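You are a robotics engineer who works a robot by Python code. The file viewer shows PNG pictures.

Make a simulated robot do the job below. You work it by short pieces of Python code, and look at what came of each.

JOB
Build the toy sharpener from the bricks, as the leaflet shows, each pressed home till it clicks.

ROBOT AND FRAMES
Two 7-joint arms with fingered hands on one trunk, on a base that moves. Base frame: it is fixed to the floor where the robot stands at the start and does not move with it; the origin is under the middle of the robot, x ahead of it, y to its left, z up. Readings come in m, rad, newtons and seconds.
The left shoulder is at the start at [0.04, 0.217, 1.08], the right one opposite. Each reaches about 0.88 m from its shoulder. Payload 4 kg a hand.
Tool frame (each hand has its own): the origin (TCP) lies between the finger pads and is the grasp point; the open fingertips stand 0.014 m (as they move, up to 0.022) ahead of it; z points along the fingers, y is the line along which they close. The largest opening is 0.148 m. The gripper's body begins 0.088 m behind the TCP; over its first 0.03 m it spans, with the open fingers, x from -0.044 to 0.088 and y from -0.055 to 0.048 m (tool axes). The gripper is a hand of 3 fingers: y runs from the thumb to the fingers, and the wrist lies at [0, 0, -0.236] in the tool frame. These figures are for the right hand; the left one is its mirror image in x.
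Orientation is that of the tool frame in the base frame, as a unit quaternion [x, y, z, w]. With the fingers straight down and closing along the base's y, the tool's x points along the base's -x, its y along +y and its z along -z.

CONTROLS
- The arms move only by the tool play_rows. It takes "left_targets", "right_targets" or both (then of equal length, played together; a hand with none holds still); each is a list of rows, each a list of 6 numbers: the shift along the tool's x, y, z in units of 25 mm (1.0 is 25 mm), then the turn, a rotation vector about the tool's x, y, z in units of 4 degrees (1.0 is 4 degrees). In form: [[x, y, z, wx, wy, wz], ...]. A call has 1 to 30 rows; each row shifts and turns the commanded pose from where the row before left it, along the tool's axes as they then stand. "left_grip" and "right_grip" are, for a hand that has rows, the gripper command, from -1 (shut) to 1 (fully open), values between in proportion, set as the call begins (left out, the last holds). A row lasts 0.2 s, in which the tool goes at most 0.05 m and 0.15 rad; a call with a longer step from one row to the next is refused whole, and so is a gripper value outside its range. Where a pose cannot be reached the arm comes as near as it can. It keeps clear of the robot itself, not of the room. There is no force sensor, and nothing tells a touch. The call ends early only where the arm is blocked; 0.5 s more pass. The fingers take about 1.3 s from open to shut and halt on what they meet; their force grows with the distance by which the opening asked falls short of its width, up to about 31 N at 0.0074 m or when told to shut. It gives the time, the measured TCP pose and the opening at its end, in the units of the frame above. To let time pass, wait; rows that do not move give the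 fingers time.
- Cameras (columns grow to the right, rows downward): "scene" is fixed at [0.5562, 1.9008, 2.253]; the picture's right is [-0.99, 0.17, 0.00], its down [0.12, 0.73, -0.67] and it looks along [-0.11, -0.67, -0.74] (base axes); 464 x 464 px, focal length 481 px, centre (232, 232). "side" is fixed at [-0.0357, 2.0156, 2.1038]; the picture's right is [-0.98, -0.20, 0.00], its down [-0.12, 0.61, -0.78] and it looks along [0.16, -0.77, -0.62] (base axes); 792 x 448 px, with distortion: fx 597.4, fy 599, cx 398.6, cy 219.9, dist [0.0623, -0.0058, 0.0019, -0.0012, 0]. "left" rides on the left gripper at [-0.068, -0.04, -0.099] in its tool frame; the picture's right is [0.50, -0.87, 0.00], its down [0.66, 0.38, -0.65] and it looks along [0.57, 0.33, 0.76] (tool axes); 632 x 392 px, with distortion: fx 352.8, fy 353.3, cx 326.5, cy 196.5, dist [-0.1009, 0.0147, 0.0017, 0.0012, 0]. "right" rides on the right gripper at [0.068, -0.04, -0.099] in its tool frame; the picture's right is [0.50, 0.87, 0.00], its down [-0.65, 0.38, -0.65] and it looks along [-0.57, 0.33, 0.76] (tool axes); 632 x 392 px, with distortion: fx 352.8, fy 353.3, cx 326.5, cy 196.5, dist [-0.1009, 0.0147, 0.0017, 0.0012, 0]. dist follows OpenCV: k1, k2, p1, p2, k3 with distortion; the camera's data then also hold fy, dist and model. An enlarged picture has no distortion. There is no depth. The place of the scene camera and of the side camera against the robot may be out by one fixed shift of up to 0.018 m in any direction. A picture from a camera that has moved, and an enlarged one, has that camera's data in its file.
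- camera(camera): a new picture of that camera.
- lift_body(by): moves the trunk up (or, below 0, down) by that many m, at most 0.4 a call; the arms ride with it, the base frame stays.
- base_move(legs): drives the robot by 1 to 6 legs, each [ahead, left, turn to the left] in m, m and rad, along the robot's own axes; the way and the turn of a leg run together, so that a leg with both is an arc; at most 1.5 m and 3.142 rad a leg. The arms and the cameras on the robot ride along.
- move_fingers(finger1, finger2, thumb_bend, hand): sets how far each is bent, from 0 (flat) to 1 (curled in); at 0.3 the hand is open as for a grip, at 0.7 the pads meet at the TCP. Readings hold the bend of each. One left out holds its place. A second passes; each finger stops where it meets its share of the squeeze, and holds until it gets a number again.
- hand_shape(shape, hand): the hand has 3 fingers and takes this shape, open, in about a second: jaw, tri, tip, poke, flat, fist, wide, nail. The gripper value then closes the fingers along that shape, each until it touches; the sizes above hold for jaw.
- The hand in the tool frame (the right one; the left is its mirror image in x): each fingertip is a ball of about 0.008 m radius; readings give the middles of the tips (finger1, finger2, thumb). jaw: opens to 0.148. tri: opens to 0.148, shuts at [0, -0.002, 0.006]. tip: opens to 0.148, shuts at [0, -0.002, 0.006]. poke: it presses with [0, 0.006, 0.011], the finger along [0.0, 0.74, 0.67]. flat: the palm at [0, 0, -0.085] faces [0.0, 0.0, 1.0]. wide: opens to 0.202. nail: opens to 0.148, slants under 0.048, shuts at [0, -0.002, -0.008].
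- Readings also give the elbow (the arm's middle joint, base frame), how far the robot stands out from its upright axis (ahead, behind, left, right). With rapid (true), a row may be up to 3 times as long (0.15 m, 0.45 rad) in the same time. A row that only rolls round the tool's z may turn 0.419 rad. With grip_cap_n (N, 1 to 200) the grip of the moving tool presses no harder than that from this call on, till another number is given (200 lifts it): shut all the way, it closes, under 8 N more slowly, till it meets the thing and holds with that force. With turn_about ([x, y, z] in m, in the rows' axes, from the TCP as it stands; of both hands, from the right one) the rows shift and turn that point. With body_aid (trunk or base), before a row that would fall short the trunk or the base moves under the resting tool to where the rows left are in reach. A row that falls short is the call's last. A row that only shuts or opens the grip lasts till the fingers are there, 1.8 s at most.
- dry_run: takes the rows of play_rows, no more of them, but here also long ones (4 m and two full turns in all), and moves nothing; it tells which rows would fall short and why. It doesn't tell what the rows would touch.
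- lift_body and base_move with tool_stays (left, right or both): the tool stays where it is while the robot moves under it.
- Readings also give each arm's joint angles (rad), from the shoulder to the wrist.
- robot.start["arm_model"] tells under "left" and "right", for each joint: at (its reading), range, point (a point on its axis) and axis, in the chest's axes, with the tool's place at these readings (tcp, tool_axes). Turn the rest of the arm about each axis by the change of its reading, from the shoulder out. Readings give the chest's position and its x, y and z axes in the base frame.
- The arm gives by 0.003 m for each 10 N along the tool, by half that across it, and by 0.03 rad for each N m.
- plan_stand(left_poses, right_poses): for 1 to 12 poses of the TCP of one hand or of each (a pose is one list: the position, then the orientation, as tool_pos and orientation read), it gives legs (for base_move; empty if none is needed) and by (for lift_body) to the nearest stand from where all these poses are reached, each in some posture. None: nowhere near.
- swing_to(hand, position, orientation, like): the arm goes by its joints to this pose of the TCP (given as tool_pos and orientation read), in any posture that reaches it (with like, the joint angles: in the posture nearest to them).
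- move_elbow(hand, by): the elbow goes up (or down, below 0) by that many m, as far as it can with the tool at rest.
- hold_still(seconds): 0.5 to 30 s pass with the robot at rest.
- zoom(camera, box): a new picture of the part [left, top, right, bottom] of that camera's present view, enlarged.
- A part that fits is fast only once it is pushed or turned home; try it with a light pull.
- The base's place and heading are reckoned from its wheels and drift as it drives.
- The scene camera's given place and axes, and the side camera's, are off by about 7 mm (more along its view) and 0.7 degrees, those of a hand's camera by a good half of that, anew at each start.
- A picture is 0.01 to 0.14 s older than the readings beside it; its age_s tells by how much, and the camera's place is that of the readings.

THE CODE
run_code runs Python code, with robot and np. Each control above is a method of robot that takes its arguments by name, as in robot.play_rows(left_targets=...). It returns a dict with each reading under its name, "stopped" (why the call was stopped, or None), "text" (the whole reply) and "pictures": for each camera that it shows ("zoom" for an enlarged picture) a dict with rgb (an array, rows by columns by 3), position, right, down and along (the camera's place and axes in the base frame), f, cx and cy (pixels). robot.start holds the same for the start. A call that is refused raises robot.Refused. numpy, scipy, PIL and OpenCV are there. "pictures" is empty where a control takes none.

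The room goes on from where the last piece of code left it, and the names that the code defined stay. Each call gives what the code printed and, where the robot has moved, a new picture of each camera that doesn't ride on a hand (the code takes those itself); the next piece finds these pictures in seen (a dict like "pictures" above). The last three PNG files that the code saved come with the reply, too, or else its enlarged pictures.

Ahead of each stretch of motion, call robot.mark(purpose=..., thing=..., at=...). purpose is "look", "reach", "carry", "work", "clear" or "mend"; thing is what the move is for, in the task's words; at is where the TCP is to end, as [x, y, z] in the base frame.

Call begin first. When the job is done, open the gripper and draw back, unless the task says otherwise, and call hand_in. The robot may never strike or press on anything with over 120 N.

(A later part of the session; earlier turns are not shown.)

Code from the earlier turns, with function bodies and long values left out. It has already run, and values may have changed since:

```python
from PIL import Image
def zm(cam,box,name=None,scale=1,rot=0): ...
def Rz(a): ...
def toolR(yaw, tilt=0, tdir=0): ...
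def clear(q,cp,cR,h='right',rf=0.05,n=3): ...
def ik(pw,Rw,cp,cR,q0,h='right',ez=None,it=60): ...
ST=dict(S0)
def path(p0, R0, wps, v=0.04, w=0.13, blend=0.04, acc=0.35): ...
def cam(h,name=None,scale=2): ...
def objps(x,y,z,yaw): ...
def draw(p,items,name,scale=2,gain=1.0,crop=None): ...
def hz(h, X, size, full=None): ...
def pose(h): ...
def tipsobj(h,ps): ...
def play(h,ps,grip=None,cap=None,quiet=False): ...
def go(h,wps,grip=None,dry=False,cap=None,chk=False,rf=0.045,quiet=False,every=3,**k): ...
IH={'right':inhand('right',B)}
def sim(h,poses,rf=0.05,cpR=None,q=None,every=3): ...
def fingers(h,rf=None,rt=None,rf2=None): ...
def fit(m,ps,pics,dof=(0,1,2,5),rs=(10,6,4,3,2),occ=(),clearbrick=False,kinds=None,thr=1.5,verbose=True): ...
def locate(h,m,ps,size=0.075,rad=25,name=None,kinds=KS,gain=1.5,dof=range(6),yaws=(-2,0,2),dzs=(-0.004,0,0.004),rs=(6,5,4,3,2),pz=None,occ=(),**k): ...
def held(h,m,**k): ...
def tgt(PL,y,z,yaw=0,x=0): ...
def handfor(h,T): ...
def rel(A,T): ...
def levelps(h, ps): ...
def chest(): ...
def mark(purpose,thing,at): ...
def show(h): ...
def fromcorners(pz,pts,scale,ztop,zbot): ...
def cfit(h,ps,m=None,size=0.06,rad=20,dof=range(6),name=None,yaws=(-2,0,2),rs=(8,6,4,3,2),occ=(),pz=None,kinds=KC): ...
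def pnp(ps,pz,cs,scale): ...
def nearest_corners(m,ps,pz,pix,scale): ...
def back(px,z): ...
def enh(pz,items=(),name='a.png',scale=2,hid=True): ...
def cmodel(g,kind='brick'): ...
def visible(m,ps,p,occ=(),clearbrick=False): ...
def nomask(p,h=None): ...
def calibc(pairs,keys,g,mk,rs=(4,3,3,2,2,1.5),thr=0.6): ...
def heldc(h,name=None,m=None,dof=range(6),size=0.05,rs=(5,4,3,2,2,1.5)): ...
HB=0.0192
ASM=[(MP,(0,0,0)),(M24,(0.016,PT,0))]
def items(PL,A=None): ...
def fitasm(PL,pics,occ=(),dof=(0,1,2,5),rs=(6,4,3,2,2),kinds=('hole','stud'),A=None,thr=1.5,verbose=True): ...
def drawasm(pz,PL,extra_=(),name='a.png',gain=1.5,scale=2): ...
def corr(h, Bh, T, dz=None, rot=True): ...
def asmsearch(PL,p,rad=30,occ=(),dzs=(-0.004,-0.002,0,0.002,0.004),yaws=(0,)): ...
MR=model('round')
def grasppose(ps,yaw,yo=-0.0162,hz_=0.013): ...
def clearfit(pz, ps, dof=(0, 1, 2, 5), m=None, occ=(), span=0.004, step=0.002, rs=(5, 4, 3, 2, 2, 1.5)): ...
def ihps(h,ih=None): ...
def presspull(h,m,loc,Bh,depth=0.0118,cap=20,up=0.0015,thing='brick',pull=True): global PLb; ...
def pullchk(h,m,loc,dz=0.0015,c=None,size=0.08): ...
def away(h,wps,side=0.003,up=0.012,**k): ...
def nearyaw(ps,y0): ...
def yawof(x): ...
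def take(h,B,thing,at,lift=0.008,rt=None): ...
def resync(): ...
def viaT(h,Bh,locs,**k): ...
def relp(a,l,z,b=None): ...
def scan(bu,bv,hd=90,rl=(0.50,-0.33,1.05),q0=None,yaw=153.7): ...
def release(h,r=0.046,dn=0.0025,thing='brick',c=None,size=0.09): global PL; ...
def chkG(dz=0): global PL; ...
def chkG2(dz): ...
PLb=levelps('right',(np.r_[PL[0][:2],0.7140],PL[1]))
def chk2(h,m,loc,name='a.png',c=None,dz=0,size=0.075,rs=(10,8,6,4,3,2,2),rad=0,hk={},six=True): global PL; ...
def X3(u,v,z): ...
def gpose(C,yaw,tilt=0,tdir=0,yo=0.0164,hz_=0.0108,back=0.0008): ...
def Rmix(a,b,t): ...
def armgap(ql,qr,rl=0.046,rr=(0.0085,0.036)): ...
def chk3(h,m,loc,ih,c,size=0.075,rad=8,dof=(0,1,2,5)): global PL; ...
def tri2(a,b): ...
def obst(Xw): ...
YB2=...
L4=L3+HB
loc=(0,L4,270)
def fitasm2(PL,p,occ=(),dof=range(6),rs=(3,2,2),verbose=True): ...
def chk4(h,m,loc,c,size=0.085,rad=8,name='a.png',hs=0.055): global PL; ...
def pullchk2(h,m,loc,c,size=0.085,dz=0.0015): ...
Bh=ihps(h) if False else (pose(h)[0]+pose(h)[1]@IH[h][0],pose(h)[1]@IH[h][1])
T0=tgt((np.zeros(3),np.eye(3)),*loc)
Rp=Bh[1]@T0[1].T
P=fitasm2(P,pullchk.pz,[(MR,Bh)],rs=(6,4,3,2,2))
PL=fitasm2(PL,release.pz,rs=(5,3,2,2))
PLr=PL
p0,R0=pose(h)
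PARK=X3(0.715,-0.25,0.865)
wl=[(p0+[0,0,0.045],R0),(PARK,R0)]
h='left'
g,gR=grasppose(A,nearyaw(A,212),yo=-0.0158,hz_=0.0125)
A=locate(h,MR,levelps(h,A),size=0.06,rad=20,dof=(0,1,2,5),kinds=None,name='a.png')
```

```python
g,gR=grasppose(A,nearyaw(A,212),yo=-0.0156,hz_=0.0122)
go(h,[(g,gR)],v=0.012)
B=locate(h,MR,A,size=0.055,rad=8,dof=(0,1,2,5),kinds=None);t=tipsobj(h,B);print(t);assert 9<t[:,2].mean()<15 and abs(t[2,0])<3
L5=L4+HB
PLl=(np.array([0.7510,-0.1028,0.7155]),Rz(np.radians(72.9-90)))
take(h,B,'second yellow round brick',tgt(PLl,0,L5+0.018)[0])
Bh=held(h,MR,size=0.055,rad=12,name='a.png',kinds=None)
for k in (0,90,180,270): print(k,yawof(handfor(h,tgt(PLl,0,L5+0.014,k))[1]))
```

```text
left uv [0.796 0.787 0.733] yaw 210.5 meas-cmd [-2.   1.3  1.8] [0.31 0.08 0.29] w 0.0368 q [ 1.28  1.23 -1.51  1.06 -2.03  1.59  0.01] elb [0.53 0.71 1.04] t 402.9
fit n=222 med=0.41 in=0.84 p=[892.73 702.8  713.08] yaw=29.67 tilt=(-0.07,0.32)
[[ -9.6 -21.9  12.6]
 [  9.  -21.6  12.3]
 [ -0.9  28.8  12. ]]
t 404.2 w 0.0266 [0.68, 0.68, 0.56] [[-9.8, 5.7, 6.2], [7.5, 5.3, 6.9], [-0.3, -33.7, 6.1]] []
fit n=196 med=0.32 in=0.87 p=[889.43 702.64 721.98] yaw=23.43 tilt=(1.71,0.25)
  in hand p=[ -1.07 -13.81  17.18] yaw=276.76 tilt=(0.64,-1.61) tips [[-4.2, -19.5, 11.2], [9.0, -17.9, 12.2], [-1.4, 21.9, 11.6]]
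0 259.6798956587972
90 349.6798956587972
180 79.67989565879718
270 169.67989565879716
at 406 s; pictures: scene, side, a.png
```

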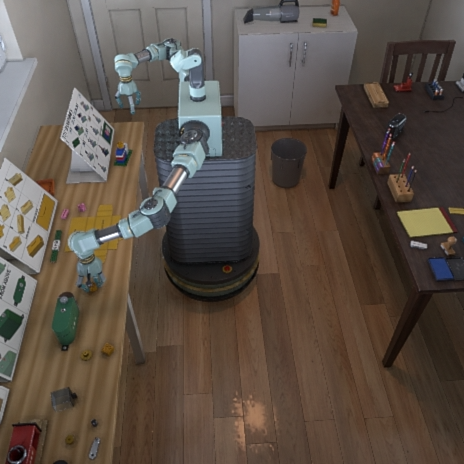

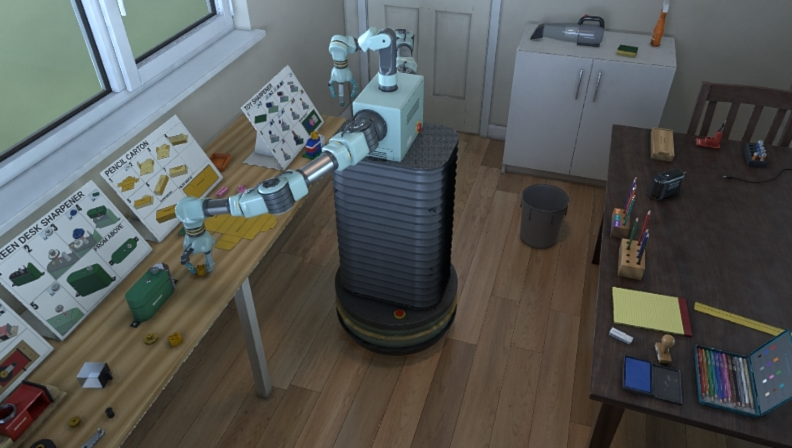

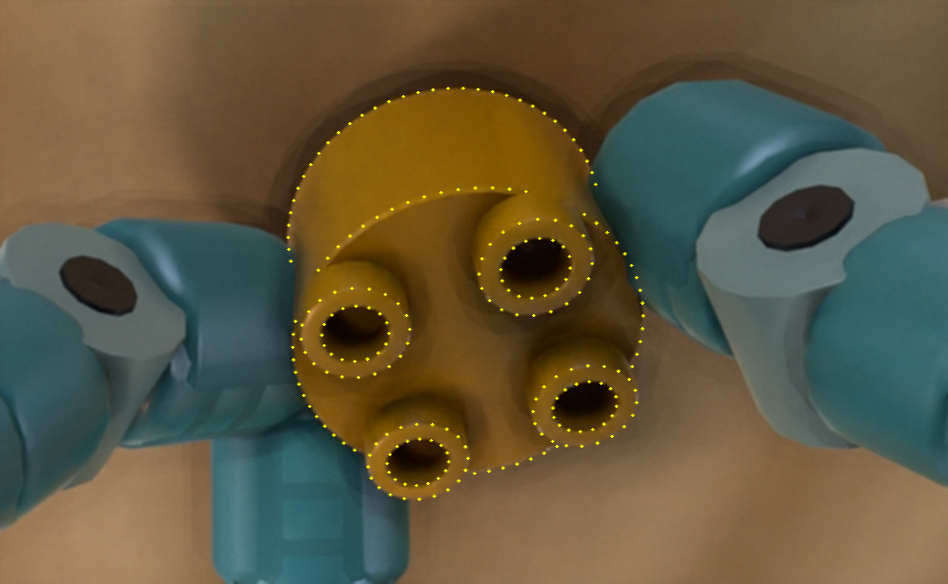

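```python
p0,R0=pose(h);gh,Rh=handfor(h,tgt(PLl,0,L5+0.022,270));PL=PLl
wl=[(p0+[-0.01,-0.015,0.05],R0),(X3(0.77,0.62,0.835),Rmix(R0,Rh,0.15)),(X3(0.742,0.10,0.853),Rh),(gh,Rh)]
cp,cR=chest();sim(h,path(p0,R0,wl,v=0.045,blend=0.035),(0.0085,0.036),every=5)
go(h,wl,v=0.045,blend=0.035)
loc=(0,L5,270)
Bh=chk4(h,MR,loc,[0,0.012,0.085],size=0.09,rad=25)
```

```text
0 [0.795 0.781 0.754] [ 1.32  1.24 -1.51  1.08 -2.06  1.65  0.  ] 0.0 [0.53 0.71 1.04] [(0.025, 'table', 'Ftip'), (0.044, 'green', 'Tknuck'), (0.194, 'leaf2', 'Tknuck')]
5 [0.769 0.606 0.835] [ 1.49  1.29 -1.49  1.81 -2.21  1.92  0.43] 0.0 [0.51 0.72 1.07] [(0.106, 'table', 'Ftip'), (0.208, 'green', 'cam'), (0.25, 'leaf2', 'Ttip')]
10 [0.757 0.383 0.843] [ 1.49  0.88 -1.45  2.12 -2.27  2.    0.85] 0.0 [0.64 0.64 1.06] [(0.114, 'table', 'Ftip'), (0.23, 'leaf', 'Fknuck'), (0.262, 'leaf2', 'Ttip')]
15 [0.745 0.16  0.851] [ 1.51  0.26 -1.47  1.93 -2.3   2.04  0.99] 0.0 [0.74 0.44 1.06] [(0.095, 'leaf', 'Ttip'), (0.122, 'model', 'Fdist'), (0.122, 'table', 'Ftip')]
20 [ 0.743 -0.021  0.843] [ 1.52 -0.23 -1.51  1.39 -2.32  1.99  0.91] 0.0 [0.73 0.26 1.06] [(0.02, 'model', 'Ftip'), (0.092, 'leaf', 'Ttip'), (0.114, 'table', 'Ftip')]
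worst (0.02, 'model', 'Ftip', 20)
left uv [ 0.745 -0.018  0.843] yaw 169.7 meas-cmd [ 1.7  2.6 -0.1] [ 0.07 -0.23 -0.01] w 0.0294 q [ 1.54 -0.22 -1.53  1.42 -2.28  1.96  0.95] elb [0.73 0.27 1.07] t 411.0
  in hand p=[ -1.07 -15.36  17.37] yaw=277.10 tilt=(1.09,-1.05) tips [[-5.1, -20.5, 11.7], [8.6, -18.6, 13.0], [-1.5, 20.4, 11.6]]
asm2 n=[(0, 301), (7, 18), (8, 142), (10, 72)] med=0.34 in=0.84 p=[ 750.28 -103.33  715.83] yaw=73.11 tilt=(-0.37,0.36)
off [-0.43  2.97 21.52] mm, turn [ 0.04  0.75 -0.54] deg meas-cmd [ 1.7  2.6 -0.1]
at 411 s; pictures: scene, side, a.png
```

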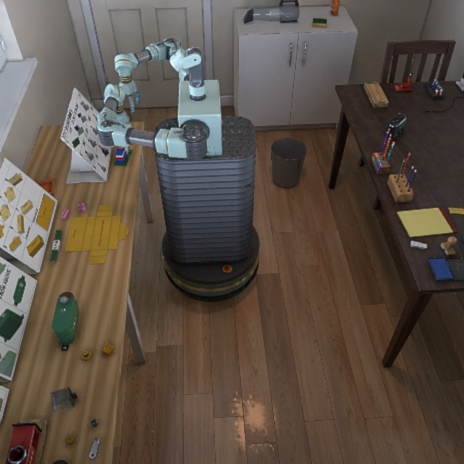

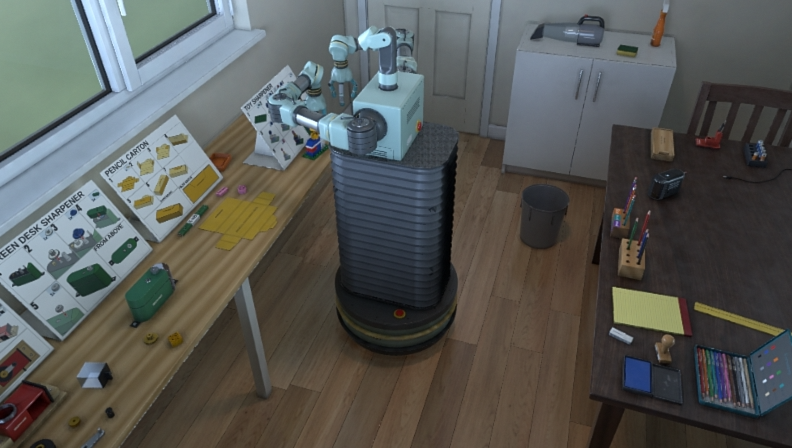

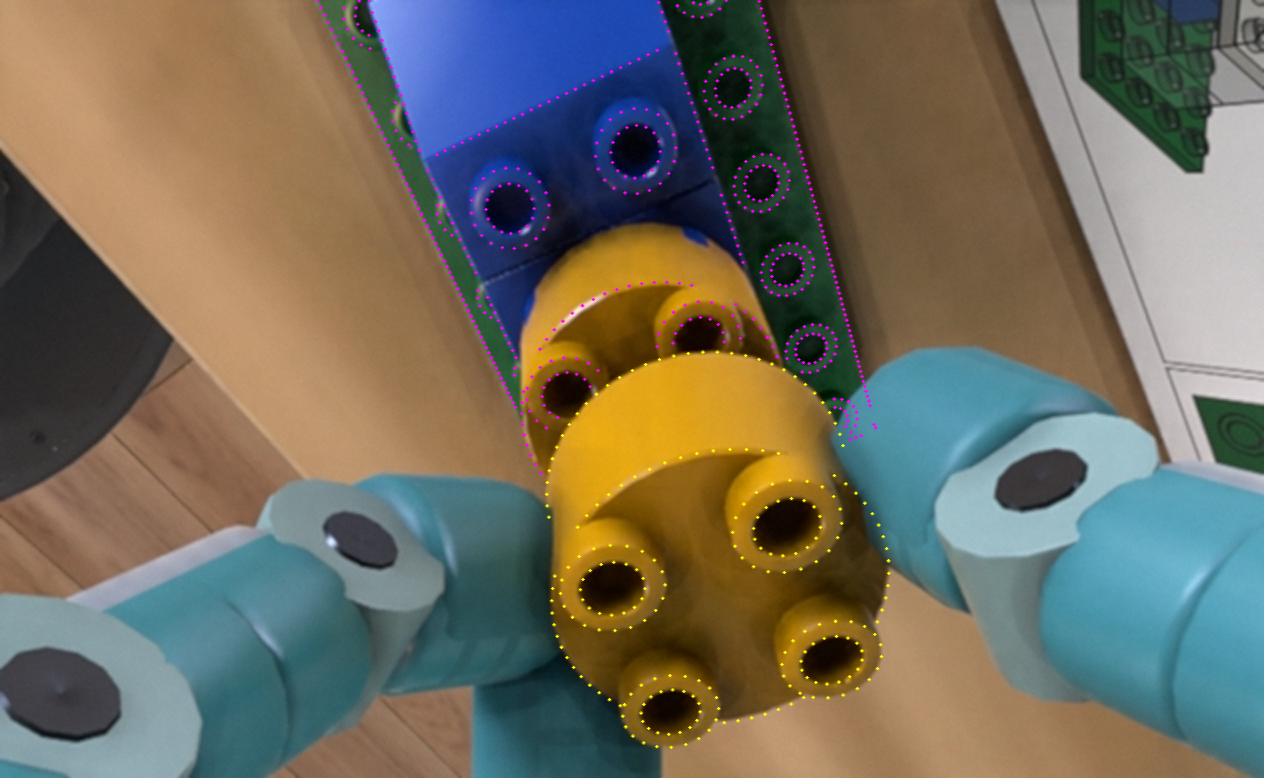

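```python
viaT(h,Bh,[(0,L5+0.0068,270)],v=0.009)
Bh=chk4(h,MR,loc,[0,0.012,0.085],size=0.085,rad=10)
```

```text
left uv [ 0.741 -0.019  0.827] yaw 170.0 meas-cmd [ 0.7  2.  -1.6] [ 0.4  -0.2  -0.23] w 0.0294 q [ 1.49 -0.22 -1.52  1.44 -2.33  1.96  0.96] elb [0.73 0.27 1.05] t 412.3
  in hand p=[ -1.03 -15.34  17.39] yaw=277.10 tilt=(1.00,-1.08) tips [[-5.1, -20.4, 11.7], [8.6, -18.6, 13.0], [-1.5, 20.4, 11.6]]
asm2 n=[(0, 281), (7, 18), (8, 142), (10, 25)] med=0.34 in=0.80 p=[ 751.02 -104.29  716.49] yaw=73.40 tilt=(-0.17,0.69)
off [-0.05 -1.16  6.13] mm, turn [ 0.07  0.27 -0.29] deg meas-cmd [ 0.7  2.  -1.6]
at 412 s; pictures: scene, side, a.png
```

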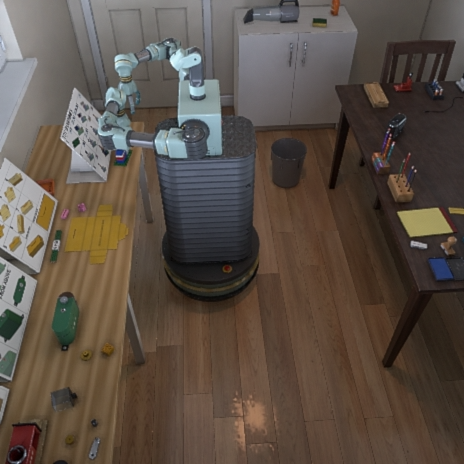

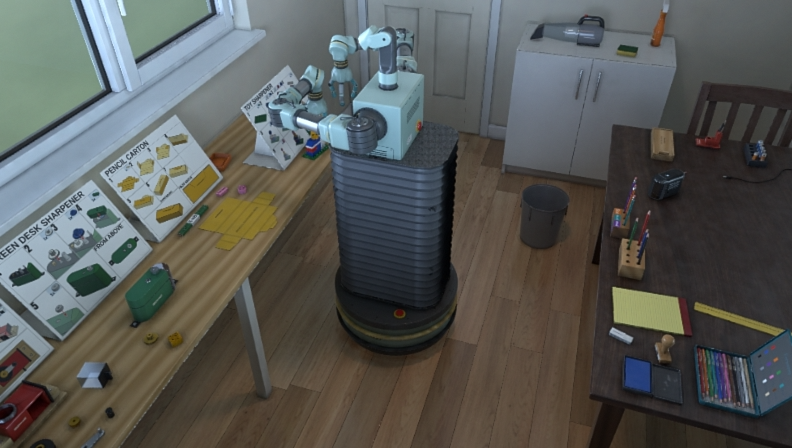

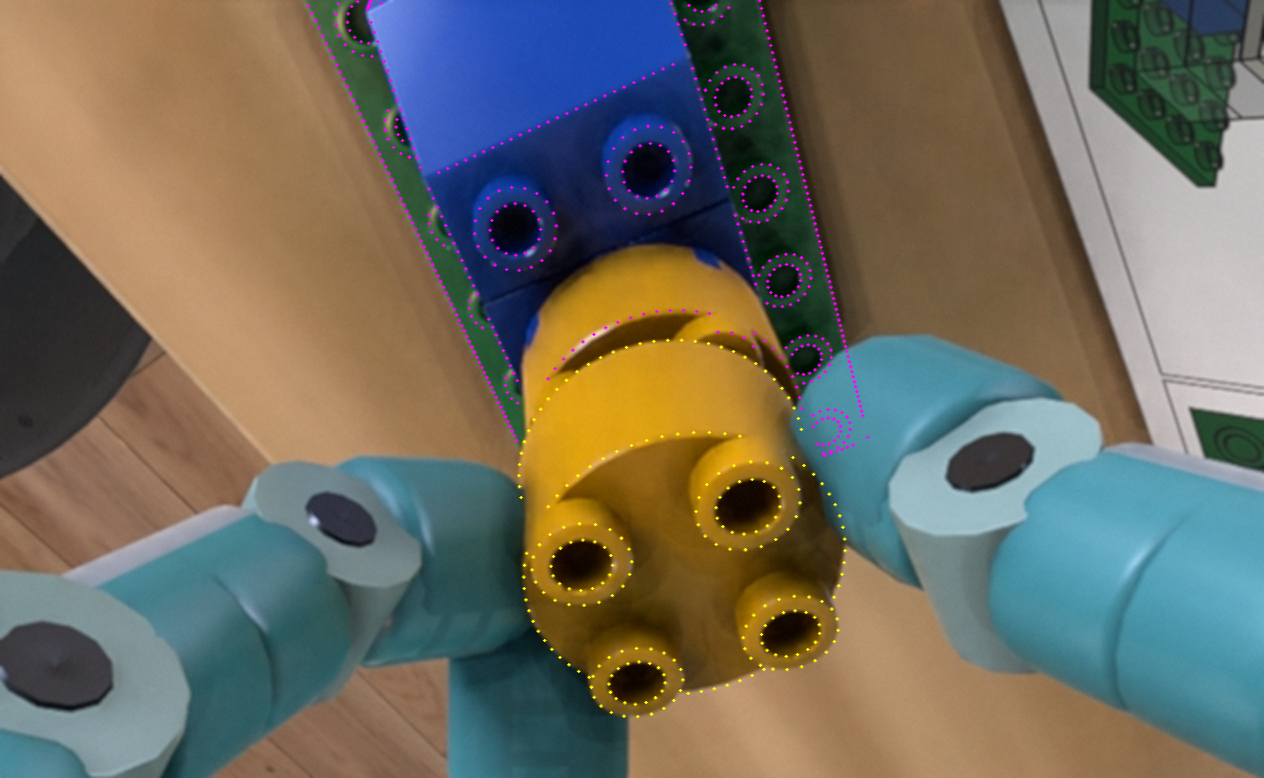

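```python
play(h,[corr(h,Bh,tgt(PL,0,L5+dz,270)) for dz in(0.0056,0.0048,0.0038,0.0028)])
Bh=chk4(h,MR,loc,[0,0.012,0.085],size=0.085,rad=8)
```

```text
left uv [ 0.743 -0.019  0.826] yaw 170.5 meas-cmd [1.2 1.8 1. ] [ 0.25 -0.22 -0.04] w 0.0294 q [ 1.48 -0.22 -1.52  1.44 -2.34  1.96  0.97] elb [0.73 0.27 1.05] t 413.2
  in hand p=[ -0.98 -15.3   17.43] yaw=277.18 tilt=(0.90,-1.16) tips [[-5.1, -20.4, 11.7], [8.6, -18.5, 13.0], [-1.6, 20.4, 11.7]]
asm2 n=[(0, 286), (7, 18), (8, 145), (10, 18)] med=0.31 in=0.82 p=[ 750.78 -104.14  715.11] yaw=73.38 tilt=(-0.11,0.48)
off [-0.15  0.05  4.13] mm, turn [ 0.05 -0.29 -0.06] deg meas-cmd [1.2 1.8 1. ]
at 413 s; pictures: scene, side, a.png
```

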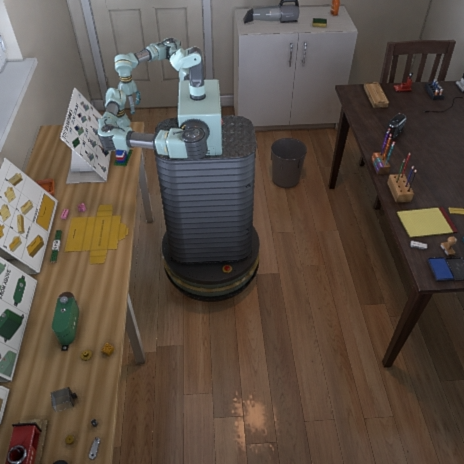

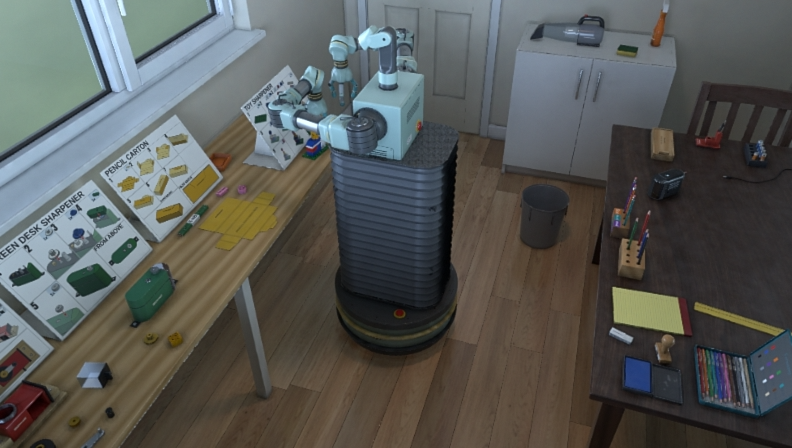

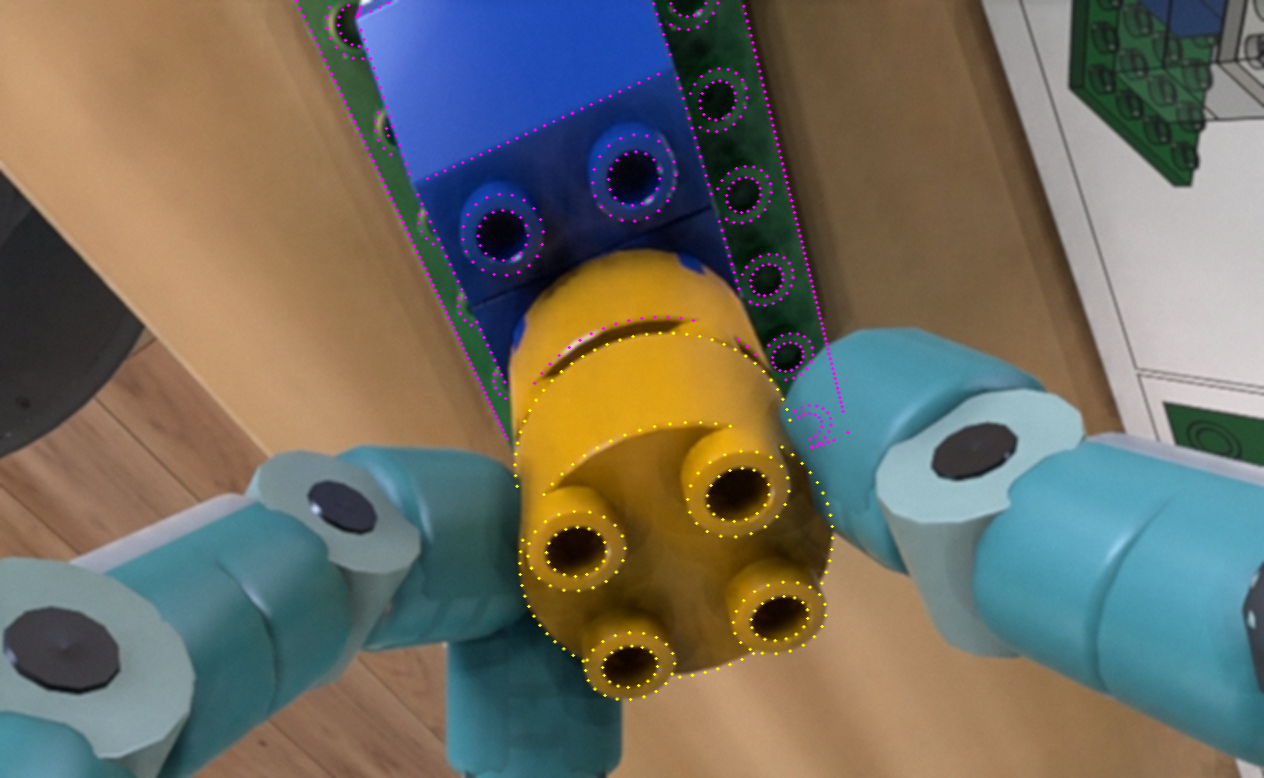

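```python
def pullchk2(h,m,loc,c,size=0.085):
    Bh=held(h,m,verbose=False,rad=14,kinds=None,size=0.055);t=fit.txt
    T0=tgt((np.zeros(3),np.eye(3)),*loc);Rp=Bh[1]@T0[1].T;P=(Bh[0]-Rp@T0[0],Rp)
    pz=hz(h,P[0]+P[1]@c,size);pullchk.pz=pz;P=fitasm2(P,pz,[(m,Bh)],rs=(8,6,4,3,2,2))
    print(t,rel(Bh,tgt(P,*loc)),'plate rose by %.2f mm'%((P[0][2]-PLb[0][2])*1000));drawasm(pz,P,[(m,tgt(P,*loc))]);return P
def rview(name,z=0.075,size=0.16):
    p=hz('right',PLr[0]+[0,0,z],size);im=np.clip(np.array(p['rgb']).astype(np.float32)*1.5,0,255).astype(np.uint8);Image.fromarray(im[::-1,::-1]).resize((1264,784),Image.LANCZOS).save(name);return p
presspull(h,MR,loc,Bh,depth=0.0127,thing='second yellow round brick')
P=pullchk2(h,MR,loc,[0,0.012,0.085])
rview('b.png')
zm('side',[298,125,338,160],'c.png',1.5);
```

```text
pressed: meas-cmd [1.4 2.4 7.6] [0.71, 0.71, 0.54]
left uv [ 0.742 -0.021  0.82 ] yaw 170.6 meas-cmd [ 0.7  0.3 -2.4] [ 0.41 -0.23  0.05] w 0.0309 q [ 1.48 -0.22 -1.53  1.44 -2.34  1.95  0.97] elb [0.73 0.27 1.05] t 415.5
  in hand p=[ -0.8  -15.23  16.74] yaw=277.30 tilt=(1.01,-1.60) tips [[-4.2, -20.2, 11.9], [9.4, -17.3, 11.7], [-2.3, 20.2, 12.6]]
asm2 n=[(0, 273), (7, 18), (8, 149)] med=0.24 in=0.88 p=[ 750.78 -104.17  717.22] yaw=73.39 tilt=(-0.08,0.49)
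fit n=194 med=0.44 in=0.78  off [ 0.09 -0.11  0.08] mm, turn [-0.37 -0.23 -0.2 ] deg plate rose by 2.11 mm
at 416 s; pictures: scene, side, a.png, b.png, c.png
```

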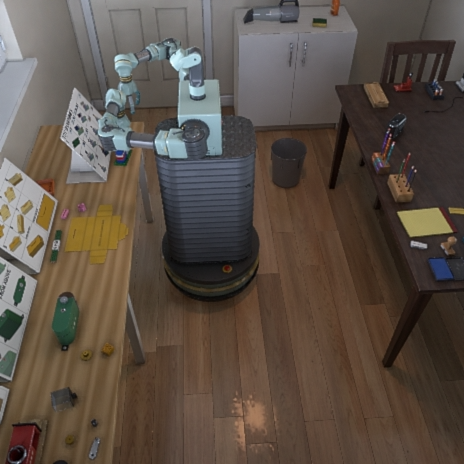

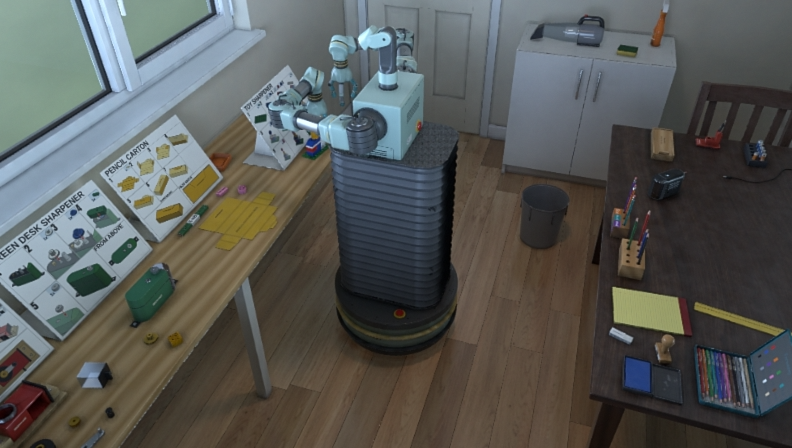

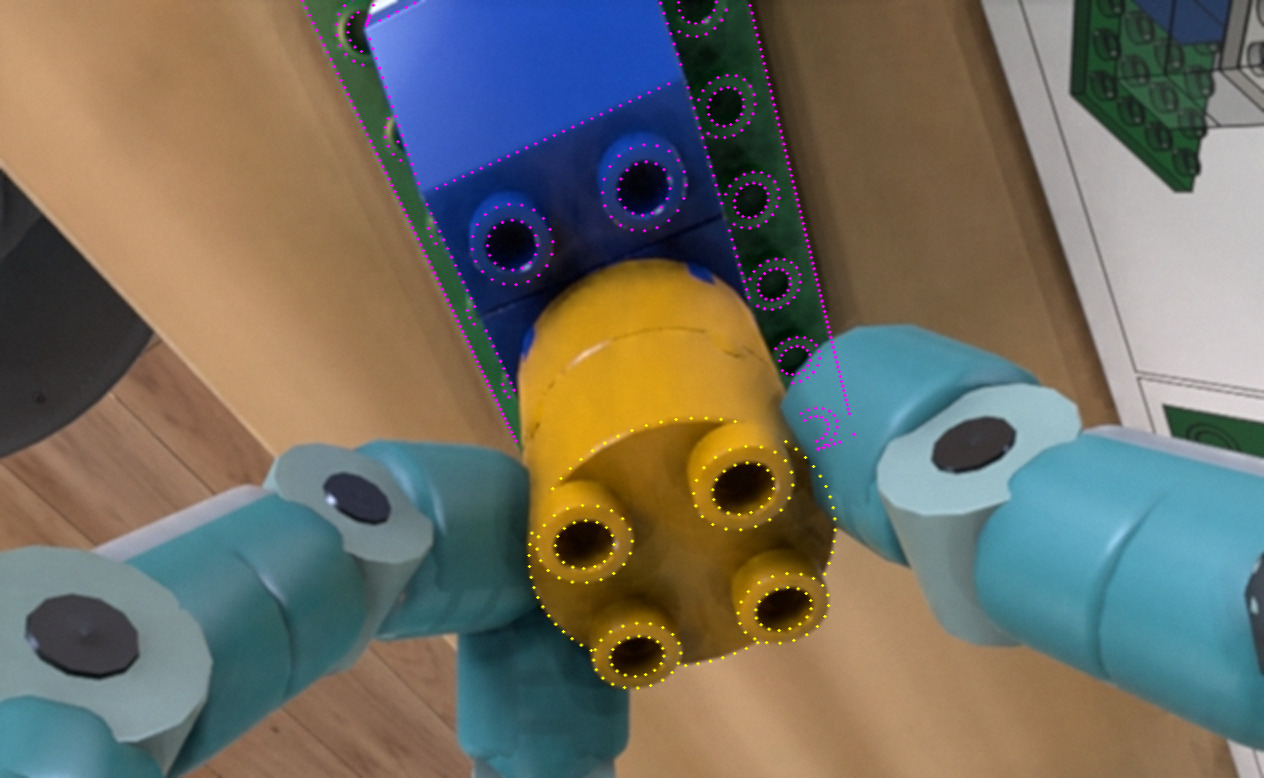

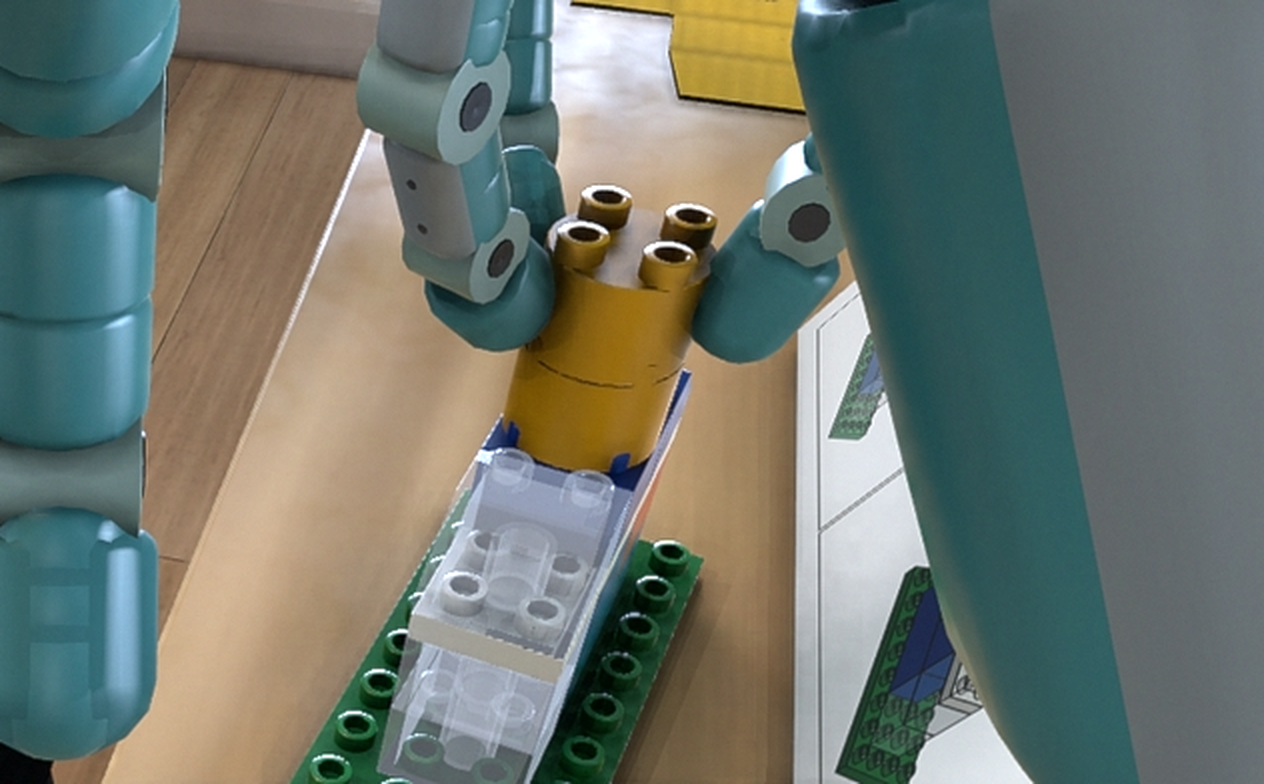

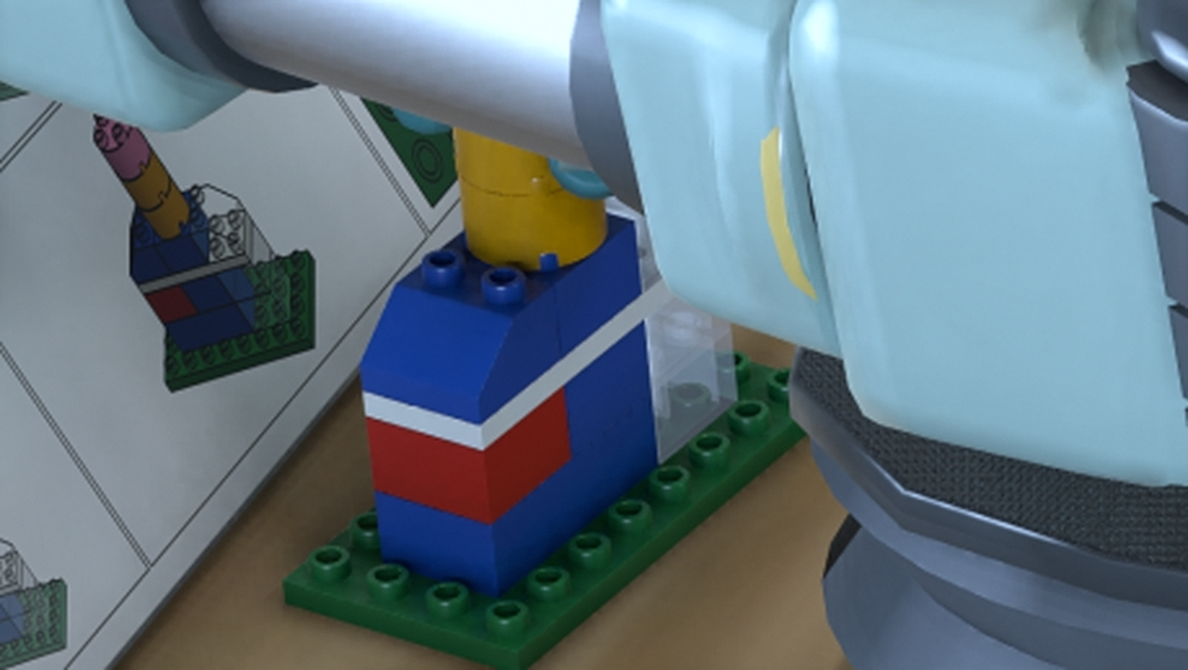

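```python
ASM.append((MR,loc));NT=2
release(h,thing='second yellow round brick',c=[0,0.012,0.085],dn=0.0022)
PL=fitasm2(PL,release.pz,rs=(5,3,2,2));drawasm(release.pz,PL,name='a.png');PLl=PL
PKp=np.array([0.946,0.239,0.7143]);R=toolR(197);pK=PKp+R[:,1]*0.016+[0,0,0.0185];p0,R0=pose(h)
wl=[(p0+[0,0,0.045],R0),(X3(0.75,0.13,0.865),toolR(176)),(X3(0.80,0.27,0.84),toolR(188)),(pK+[0,0,0.055],R)]
go(h,wl,dry=True,chk=True,rf=0.046,every=2,v=0.042,blend=0.03)
cp,cR=chest();q,e,el=ik(pK,R,cp,cR,np.array(ST['left_joint angles']),'left',it=300);print(q.round(2),e,clear(q,cp,cR,'left',(0.0085,0.046),3))
```

```text
t 417.7 w 0.0775 [0.5, 0.5, 0.48] [[-0.04, 0.0233, 0.0045], [0.0391, 0.0232, 0.0065], [-0.0001, -0.0483, 0.0051]] []
asm n=[(0, 185), (8, 69), (11, 143)] med=0.56 in=0.81 p=[ 750.99 -104.    716.95] yaw=73.26 tilt=(0.22,0.25)
[ 0.7578 -0.0223  0.717 ]
asm2 n=[(0, 341), (7, 17), (8, 151), (11, 193)] med=0.32 in=0.87 p=[ 751.48 -104.3   716.9 ] yaw=73.31 tilt=(-0.08,0.45)
0 [ 0.742 -0.021  0.834] [ 1.49 -0.22 -1.51  1.42 -2.32  1.95  0.95] 0.0 [0.73 0.26 1.06] [(0.005, 'model', 'Ttip'), (0.081, 'leaf', 'Ttip'), (0.103, 'table', 'Ftip')]
2 [0.744 0.014 0.865] [ 1.55 -0.12 -1.48  1.54 -2.28  2.01  0.97] 0.0 [0.74 0.3  1.08] [(0.029, 'model', 'Ftip'), (0.094, 'leaf', 'Ttip'), (0.109, 'rib', 'Ttip')]
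4 [0.748 0.093 0.865] [ 1.54  0.08 -1.47  1.75 -2.28  2.04  1.01] 0.0 [0.75 0.37 1.07] [(0.058, 'model', 'Ftip'), (0.09, 'leaf', 'Ttip'), (0.093, 'rib', 'Ttip')]
6 [0.764 0.169 0.858] [ 1.52  0.28 -1.47  1.87 -2.28  2.05  1.01] 0.0 [0.74 0.45 1.07] [(0.075, 'leaf', 'Ttip'), (0.108, 'model', 'Fdist'), (0.121, 'rib', 'Ttip')]
8 [0.79  0.242 0.845] [ 1.5   0.47 -1.48  1.89 -2.28  2.02  0.96] 0.0 [0.72 0.51 1.06] [(0.101, 'leaf', 'Ttip'), (0.116, 'table', 'Ftip'), (0.152, 'rib', 'Fdist')]
10 [0.838 0.294 0.82 ] [ 1.47  0.56 -1.5   1.74 -2.29  1.95  0.86] 0.0 [0.71 0.54 1.05] [(0.089, 'leaf', 'Fdist'), (0.091, 'table', 'Ftip'), (0.163, 'rib', 'Fknuck')]
12 [0.889 0.327 0.793] [ 1.43  0.55 -1.51  1.51 -2.29  1.88  0.76] 0.0 [0.71 0.54 1.04] [(0.064, 'table', 'Ftip'), (0.095, 'leaf', 'Fknuck'), (0.116, 'leaf2', 'Ttip')]
13 [0.9   0.333 0.788] [ 1.42  0.54 -1.51  1.45 -2.29  1.87  0.73] 0.0 [0.71 0.54 1.04] [(0.059, 'table', 'Ftip'), (0.101, 'leaf', 'Fknuck'), (0.104, 'leaf2', 'Ttip')]
worst (0.005, 'model', 'Ttip', 0)
14 rows; every row is in reach
[ 1.33  0.52 -1.53  1.4  -2.31  1.76  0.76] 1.4453471383708163e-09 [(0.004, 'table', 'Ftip'), (0.079, 'leaf2', 'Tdist'), (0.123, 'leaf', 'Froot')]
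at 418 s; pictures: scene, side, a.png
```

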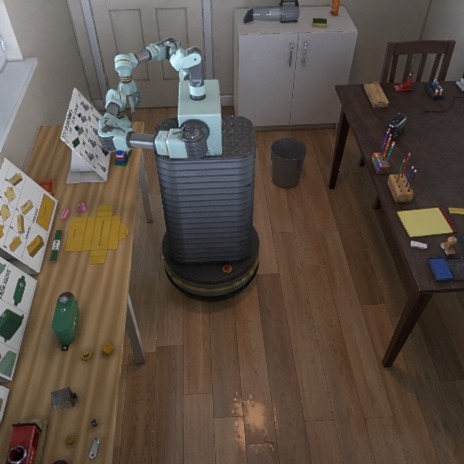

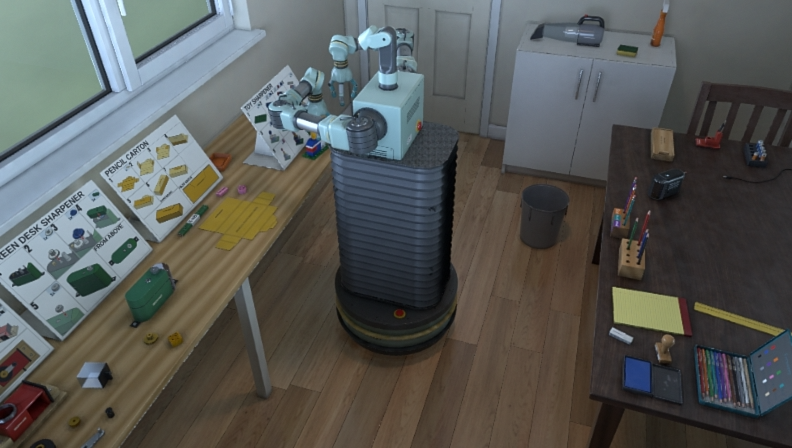

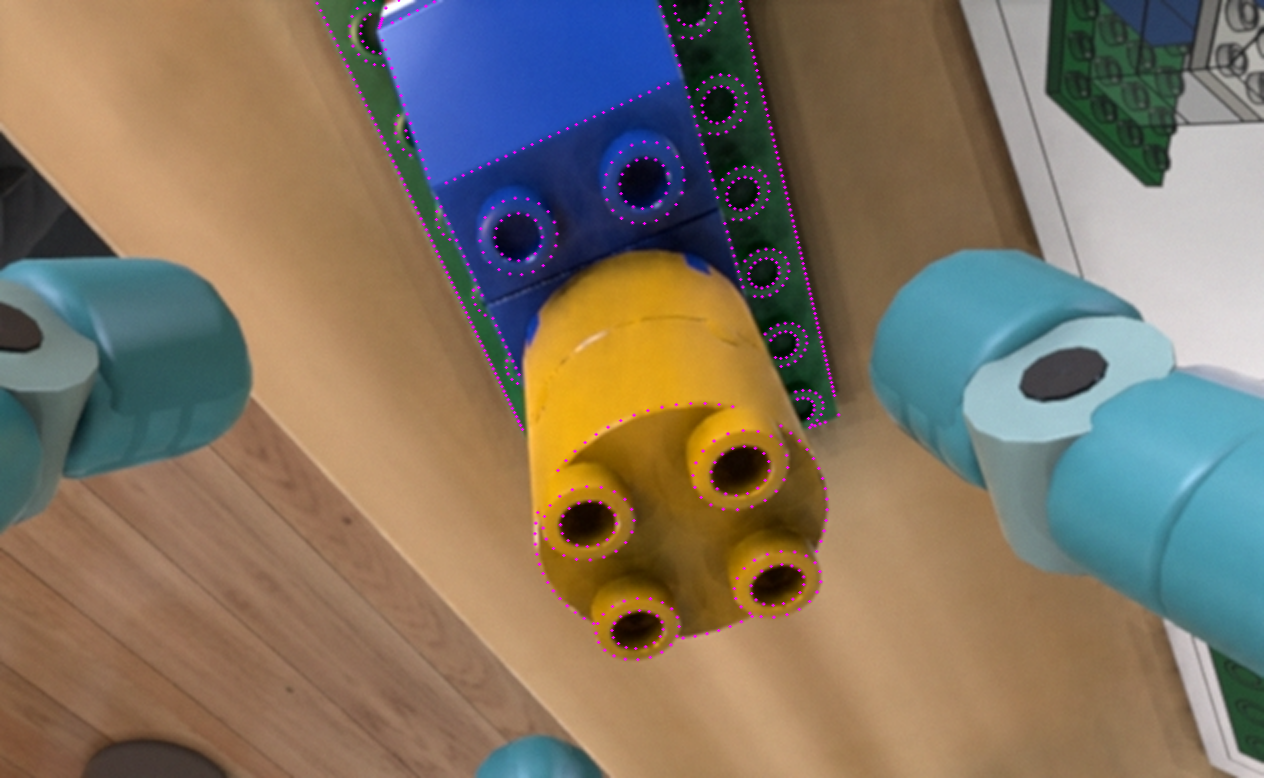

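```python
mark('reach','pink round brick',pK)
go(h,wl,v=0.042,blend=0.03)
A=locate(h,MR,levelps(h,objps(*PKp,17)),size=0.075,rad=60,yaws=(-6,-3,0,3,6),dof=(0,1,2,5),kinds=['hole'])
A=fit(MR,A,[locate.pz],rs=(4,3,2),dof=(0,1,2,5));draw(locate.pz,[(MR,A)],'b.png',1.5,1.5)
assert fit.score>120 and abs(A[0][2]-0.714)<0.004 and np.linalg.norm(A[0]-PKp)<0.012
g,gR=grasppose(A,nearyaw(A,197),yo=-0.0158,hz_=0.0125)
fingers(h,0.0085,None)
go(h,[(g+[0,0,0.035],gR),(g+[0,0,0.015],gR)],v=0.015,blend=0.008)
A=locate(h,MR,levelps(h,A),size=0.06,rad=20,dof=(0,1,2,5),kinds=None,name='a.png');print(tipsobj(h,A))
```

```text
left uv [0.901 0.338 0.786] yaw 197.0 meas-cmd [ 1.8  4.7 -1.6] [ 0.    0.   -0.01] w 0.0763 q [ 1.44  0.56 -1.53  1.48 -2.26  1.86  0.75] elb [0.71 0.54 1.04] t 420.9
fit n=64 med=0.13 in=1.00 p=[944.73 237.91 716.4 ] yaw=18.50 tilt=(0.00,0.00)
fit n=227 med=0.25 in=0.91 p=[944.75 237.78 716.11] yaw=18.50 tilt=(0.00,0.00)
t 422.2 w 0.0427 [0.63, 0.64, 0.49] [[-15.1, 8.8, 7.9], [15.2, 8.9, 8.5], [0.0, -45.8, 6.2]] []
left uv [0.897 0.334 0.752] yaw 198.6 meas-cmd [-1.9  1.9  2.7] [0.23 0.11 0.15] w 0.0371 q [ 1.38  0.55 -1.53  1.46 -2.3   1.8   0.81] elb [0.71 0.54 1.01] t 423.8
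fit n=216 med=0.32 in=0.89 p=[947.12 238.4  713.6 ] yaw=18.38 tilt=(-0.11,0.23)
[[ -8.8 -23.4  29.7]
 [  9.1 -23.2  29.3]
 [ -0.1  27.6  29.8]]
at 424 s; pictures: scene, side, b.png, a.png
```

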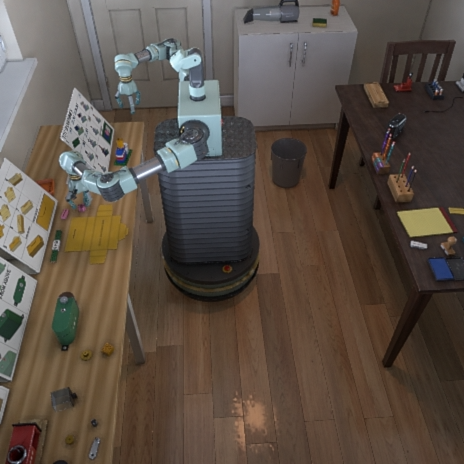

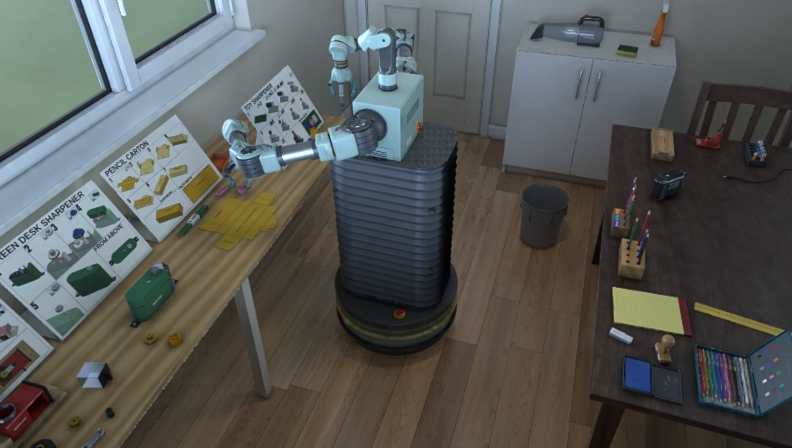

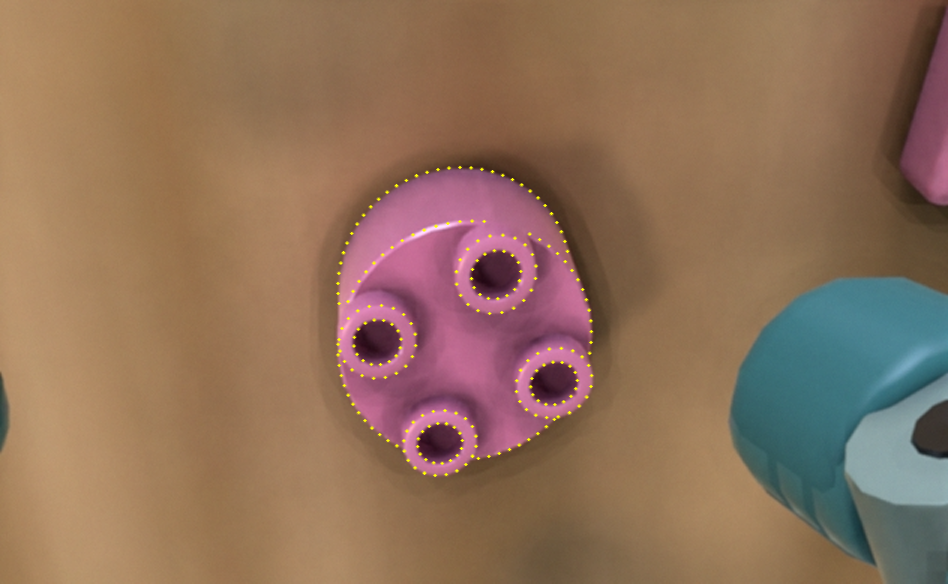

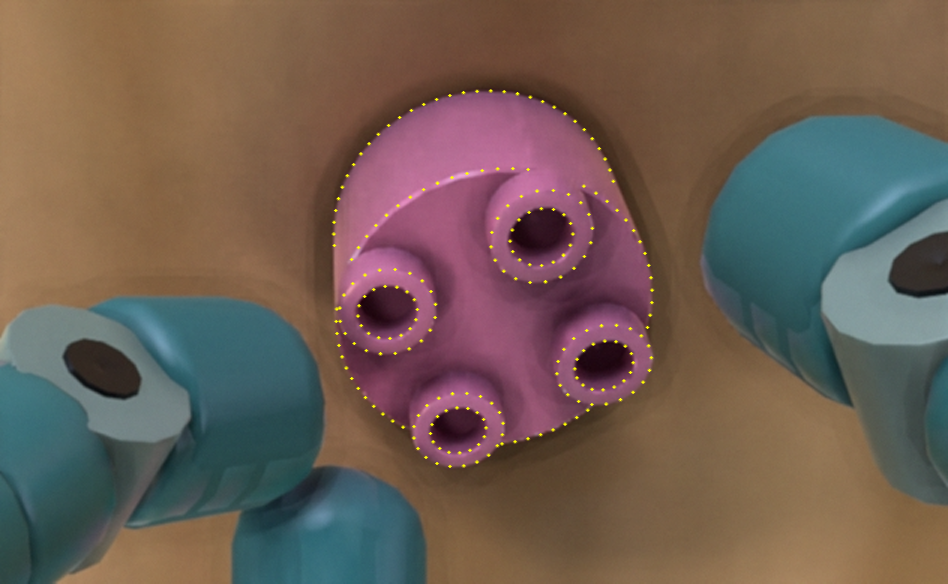

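```python
g,gR=grasppose(A,nearyaw(A,197),yo=-0.0156,hz_=0.0122)
go(h,[(g+[0,0,0.011],gR),(g,gR)],v=0.011,blend=0.003)
B=locate(h,MR,A,size=0.055,rad=10,dof=(0,1,2,5),kinds=None);t=tipsobj(h,B);print(t);assert 9<t[:,2].mean()<15 and abs(t[2,0])<3
L6=L5+HB
take(h,B,'pink round brick',tgt(PLl,0,L6+0.018)[0])
Bh=held(h,MR,size=0.055,rad=12,name='a.png',kinds=None)
for k in (0,90,180,270): print(k,yawof(handfor(h,tgt(PLl,0,L6+0.014,k))[1]))
```

```text
left uv [0.902 0.334 0.732] yaw 198.6 meas-cmd [ 0.5  1.1 -0.2] [0.23 0.11 0.26] w 0.0371 q [ 1.35  0.53 -1.53  1.42 -2.3   1.77  0.8 ] elb [0.71 0.54 1.01] t 425.0
fit n=207 med=0.35 in=0.94 p=[948.27 239.6  714.01] yaw=18.09 tilt=(-0.11,0.23)
[[ -7.9 -22.3  11.4]
 [ 10.  -22.   11.1]
 [  0.7  28.7  11.6]]
t 426.2 w 0.0273 [0.68, 0.69, 0.56] [[-10.5, 6.1, 5.8], [7.7, 6.2, 5.4], [0.3, -35.0, 5.8]] []
fit n=191 med=0.24 in=0.94 p=[944.19 238.7  722.94] yaw=16.80 tilt=(1.32,2.61)
  in hand p=[ -1.22 -12.91  16.85] yaw=271.58 tilt=(-2.06,-2.07) tips [[-5.8, -19.8, 11.8], [8.9, -18.3, 10.7], [1.3, 21.7, 11.8]]
0 254.82778987886144
90 344.8073532911597
180 74.8136927266688
270 164.83691770870703
at 428 s; pictures: scene, side, a.png
```

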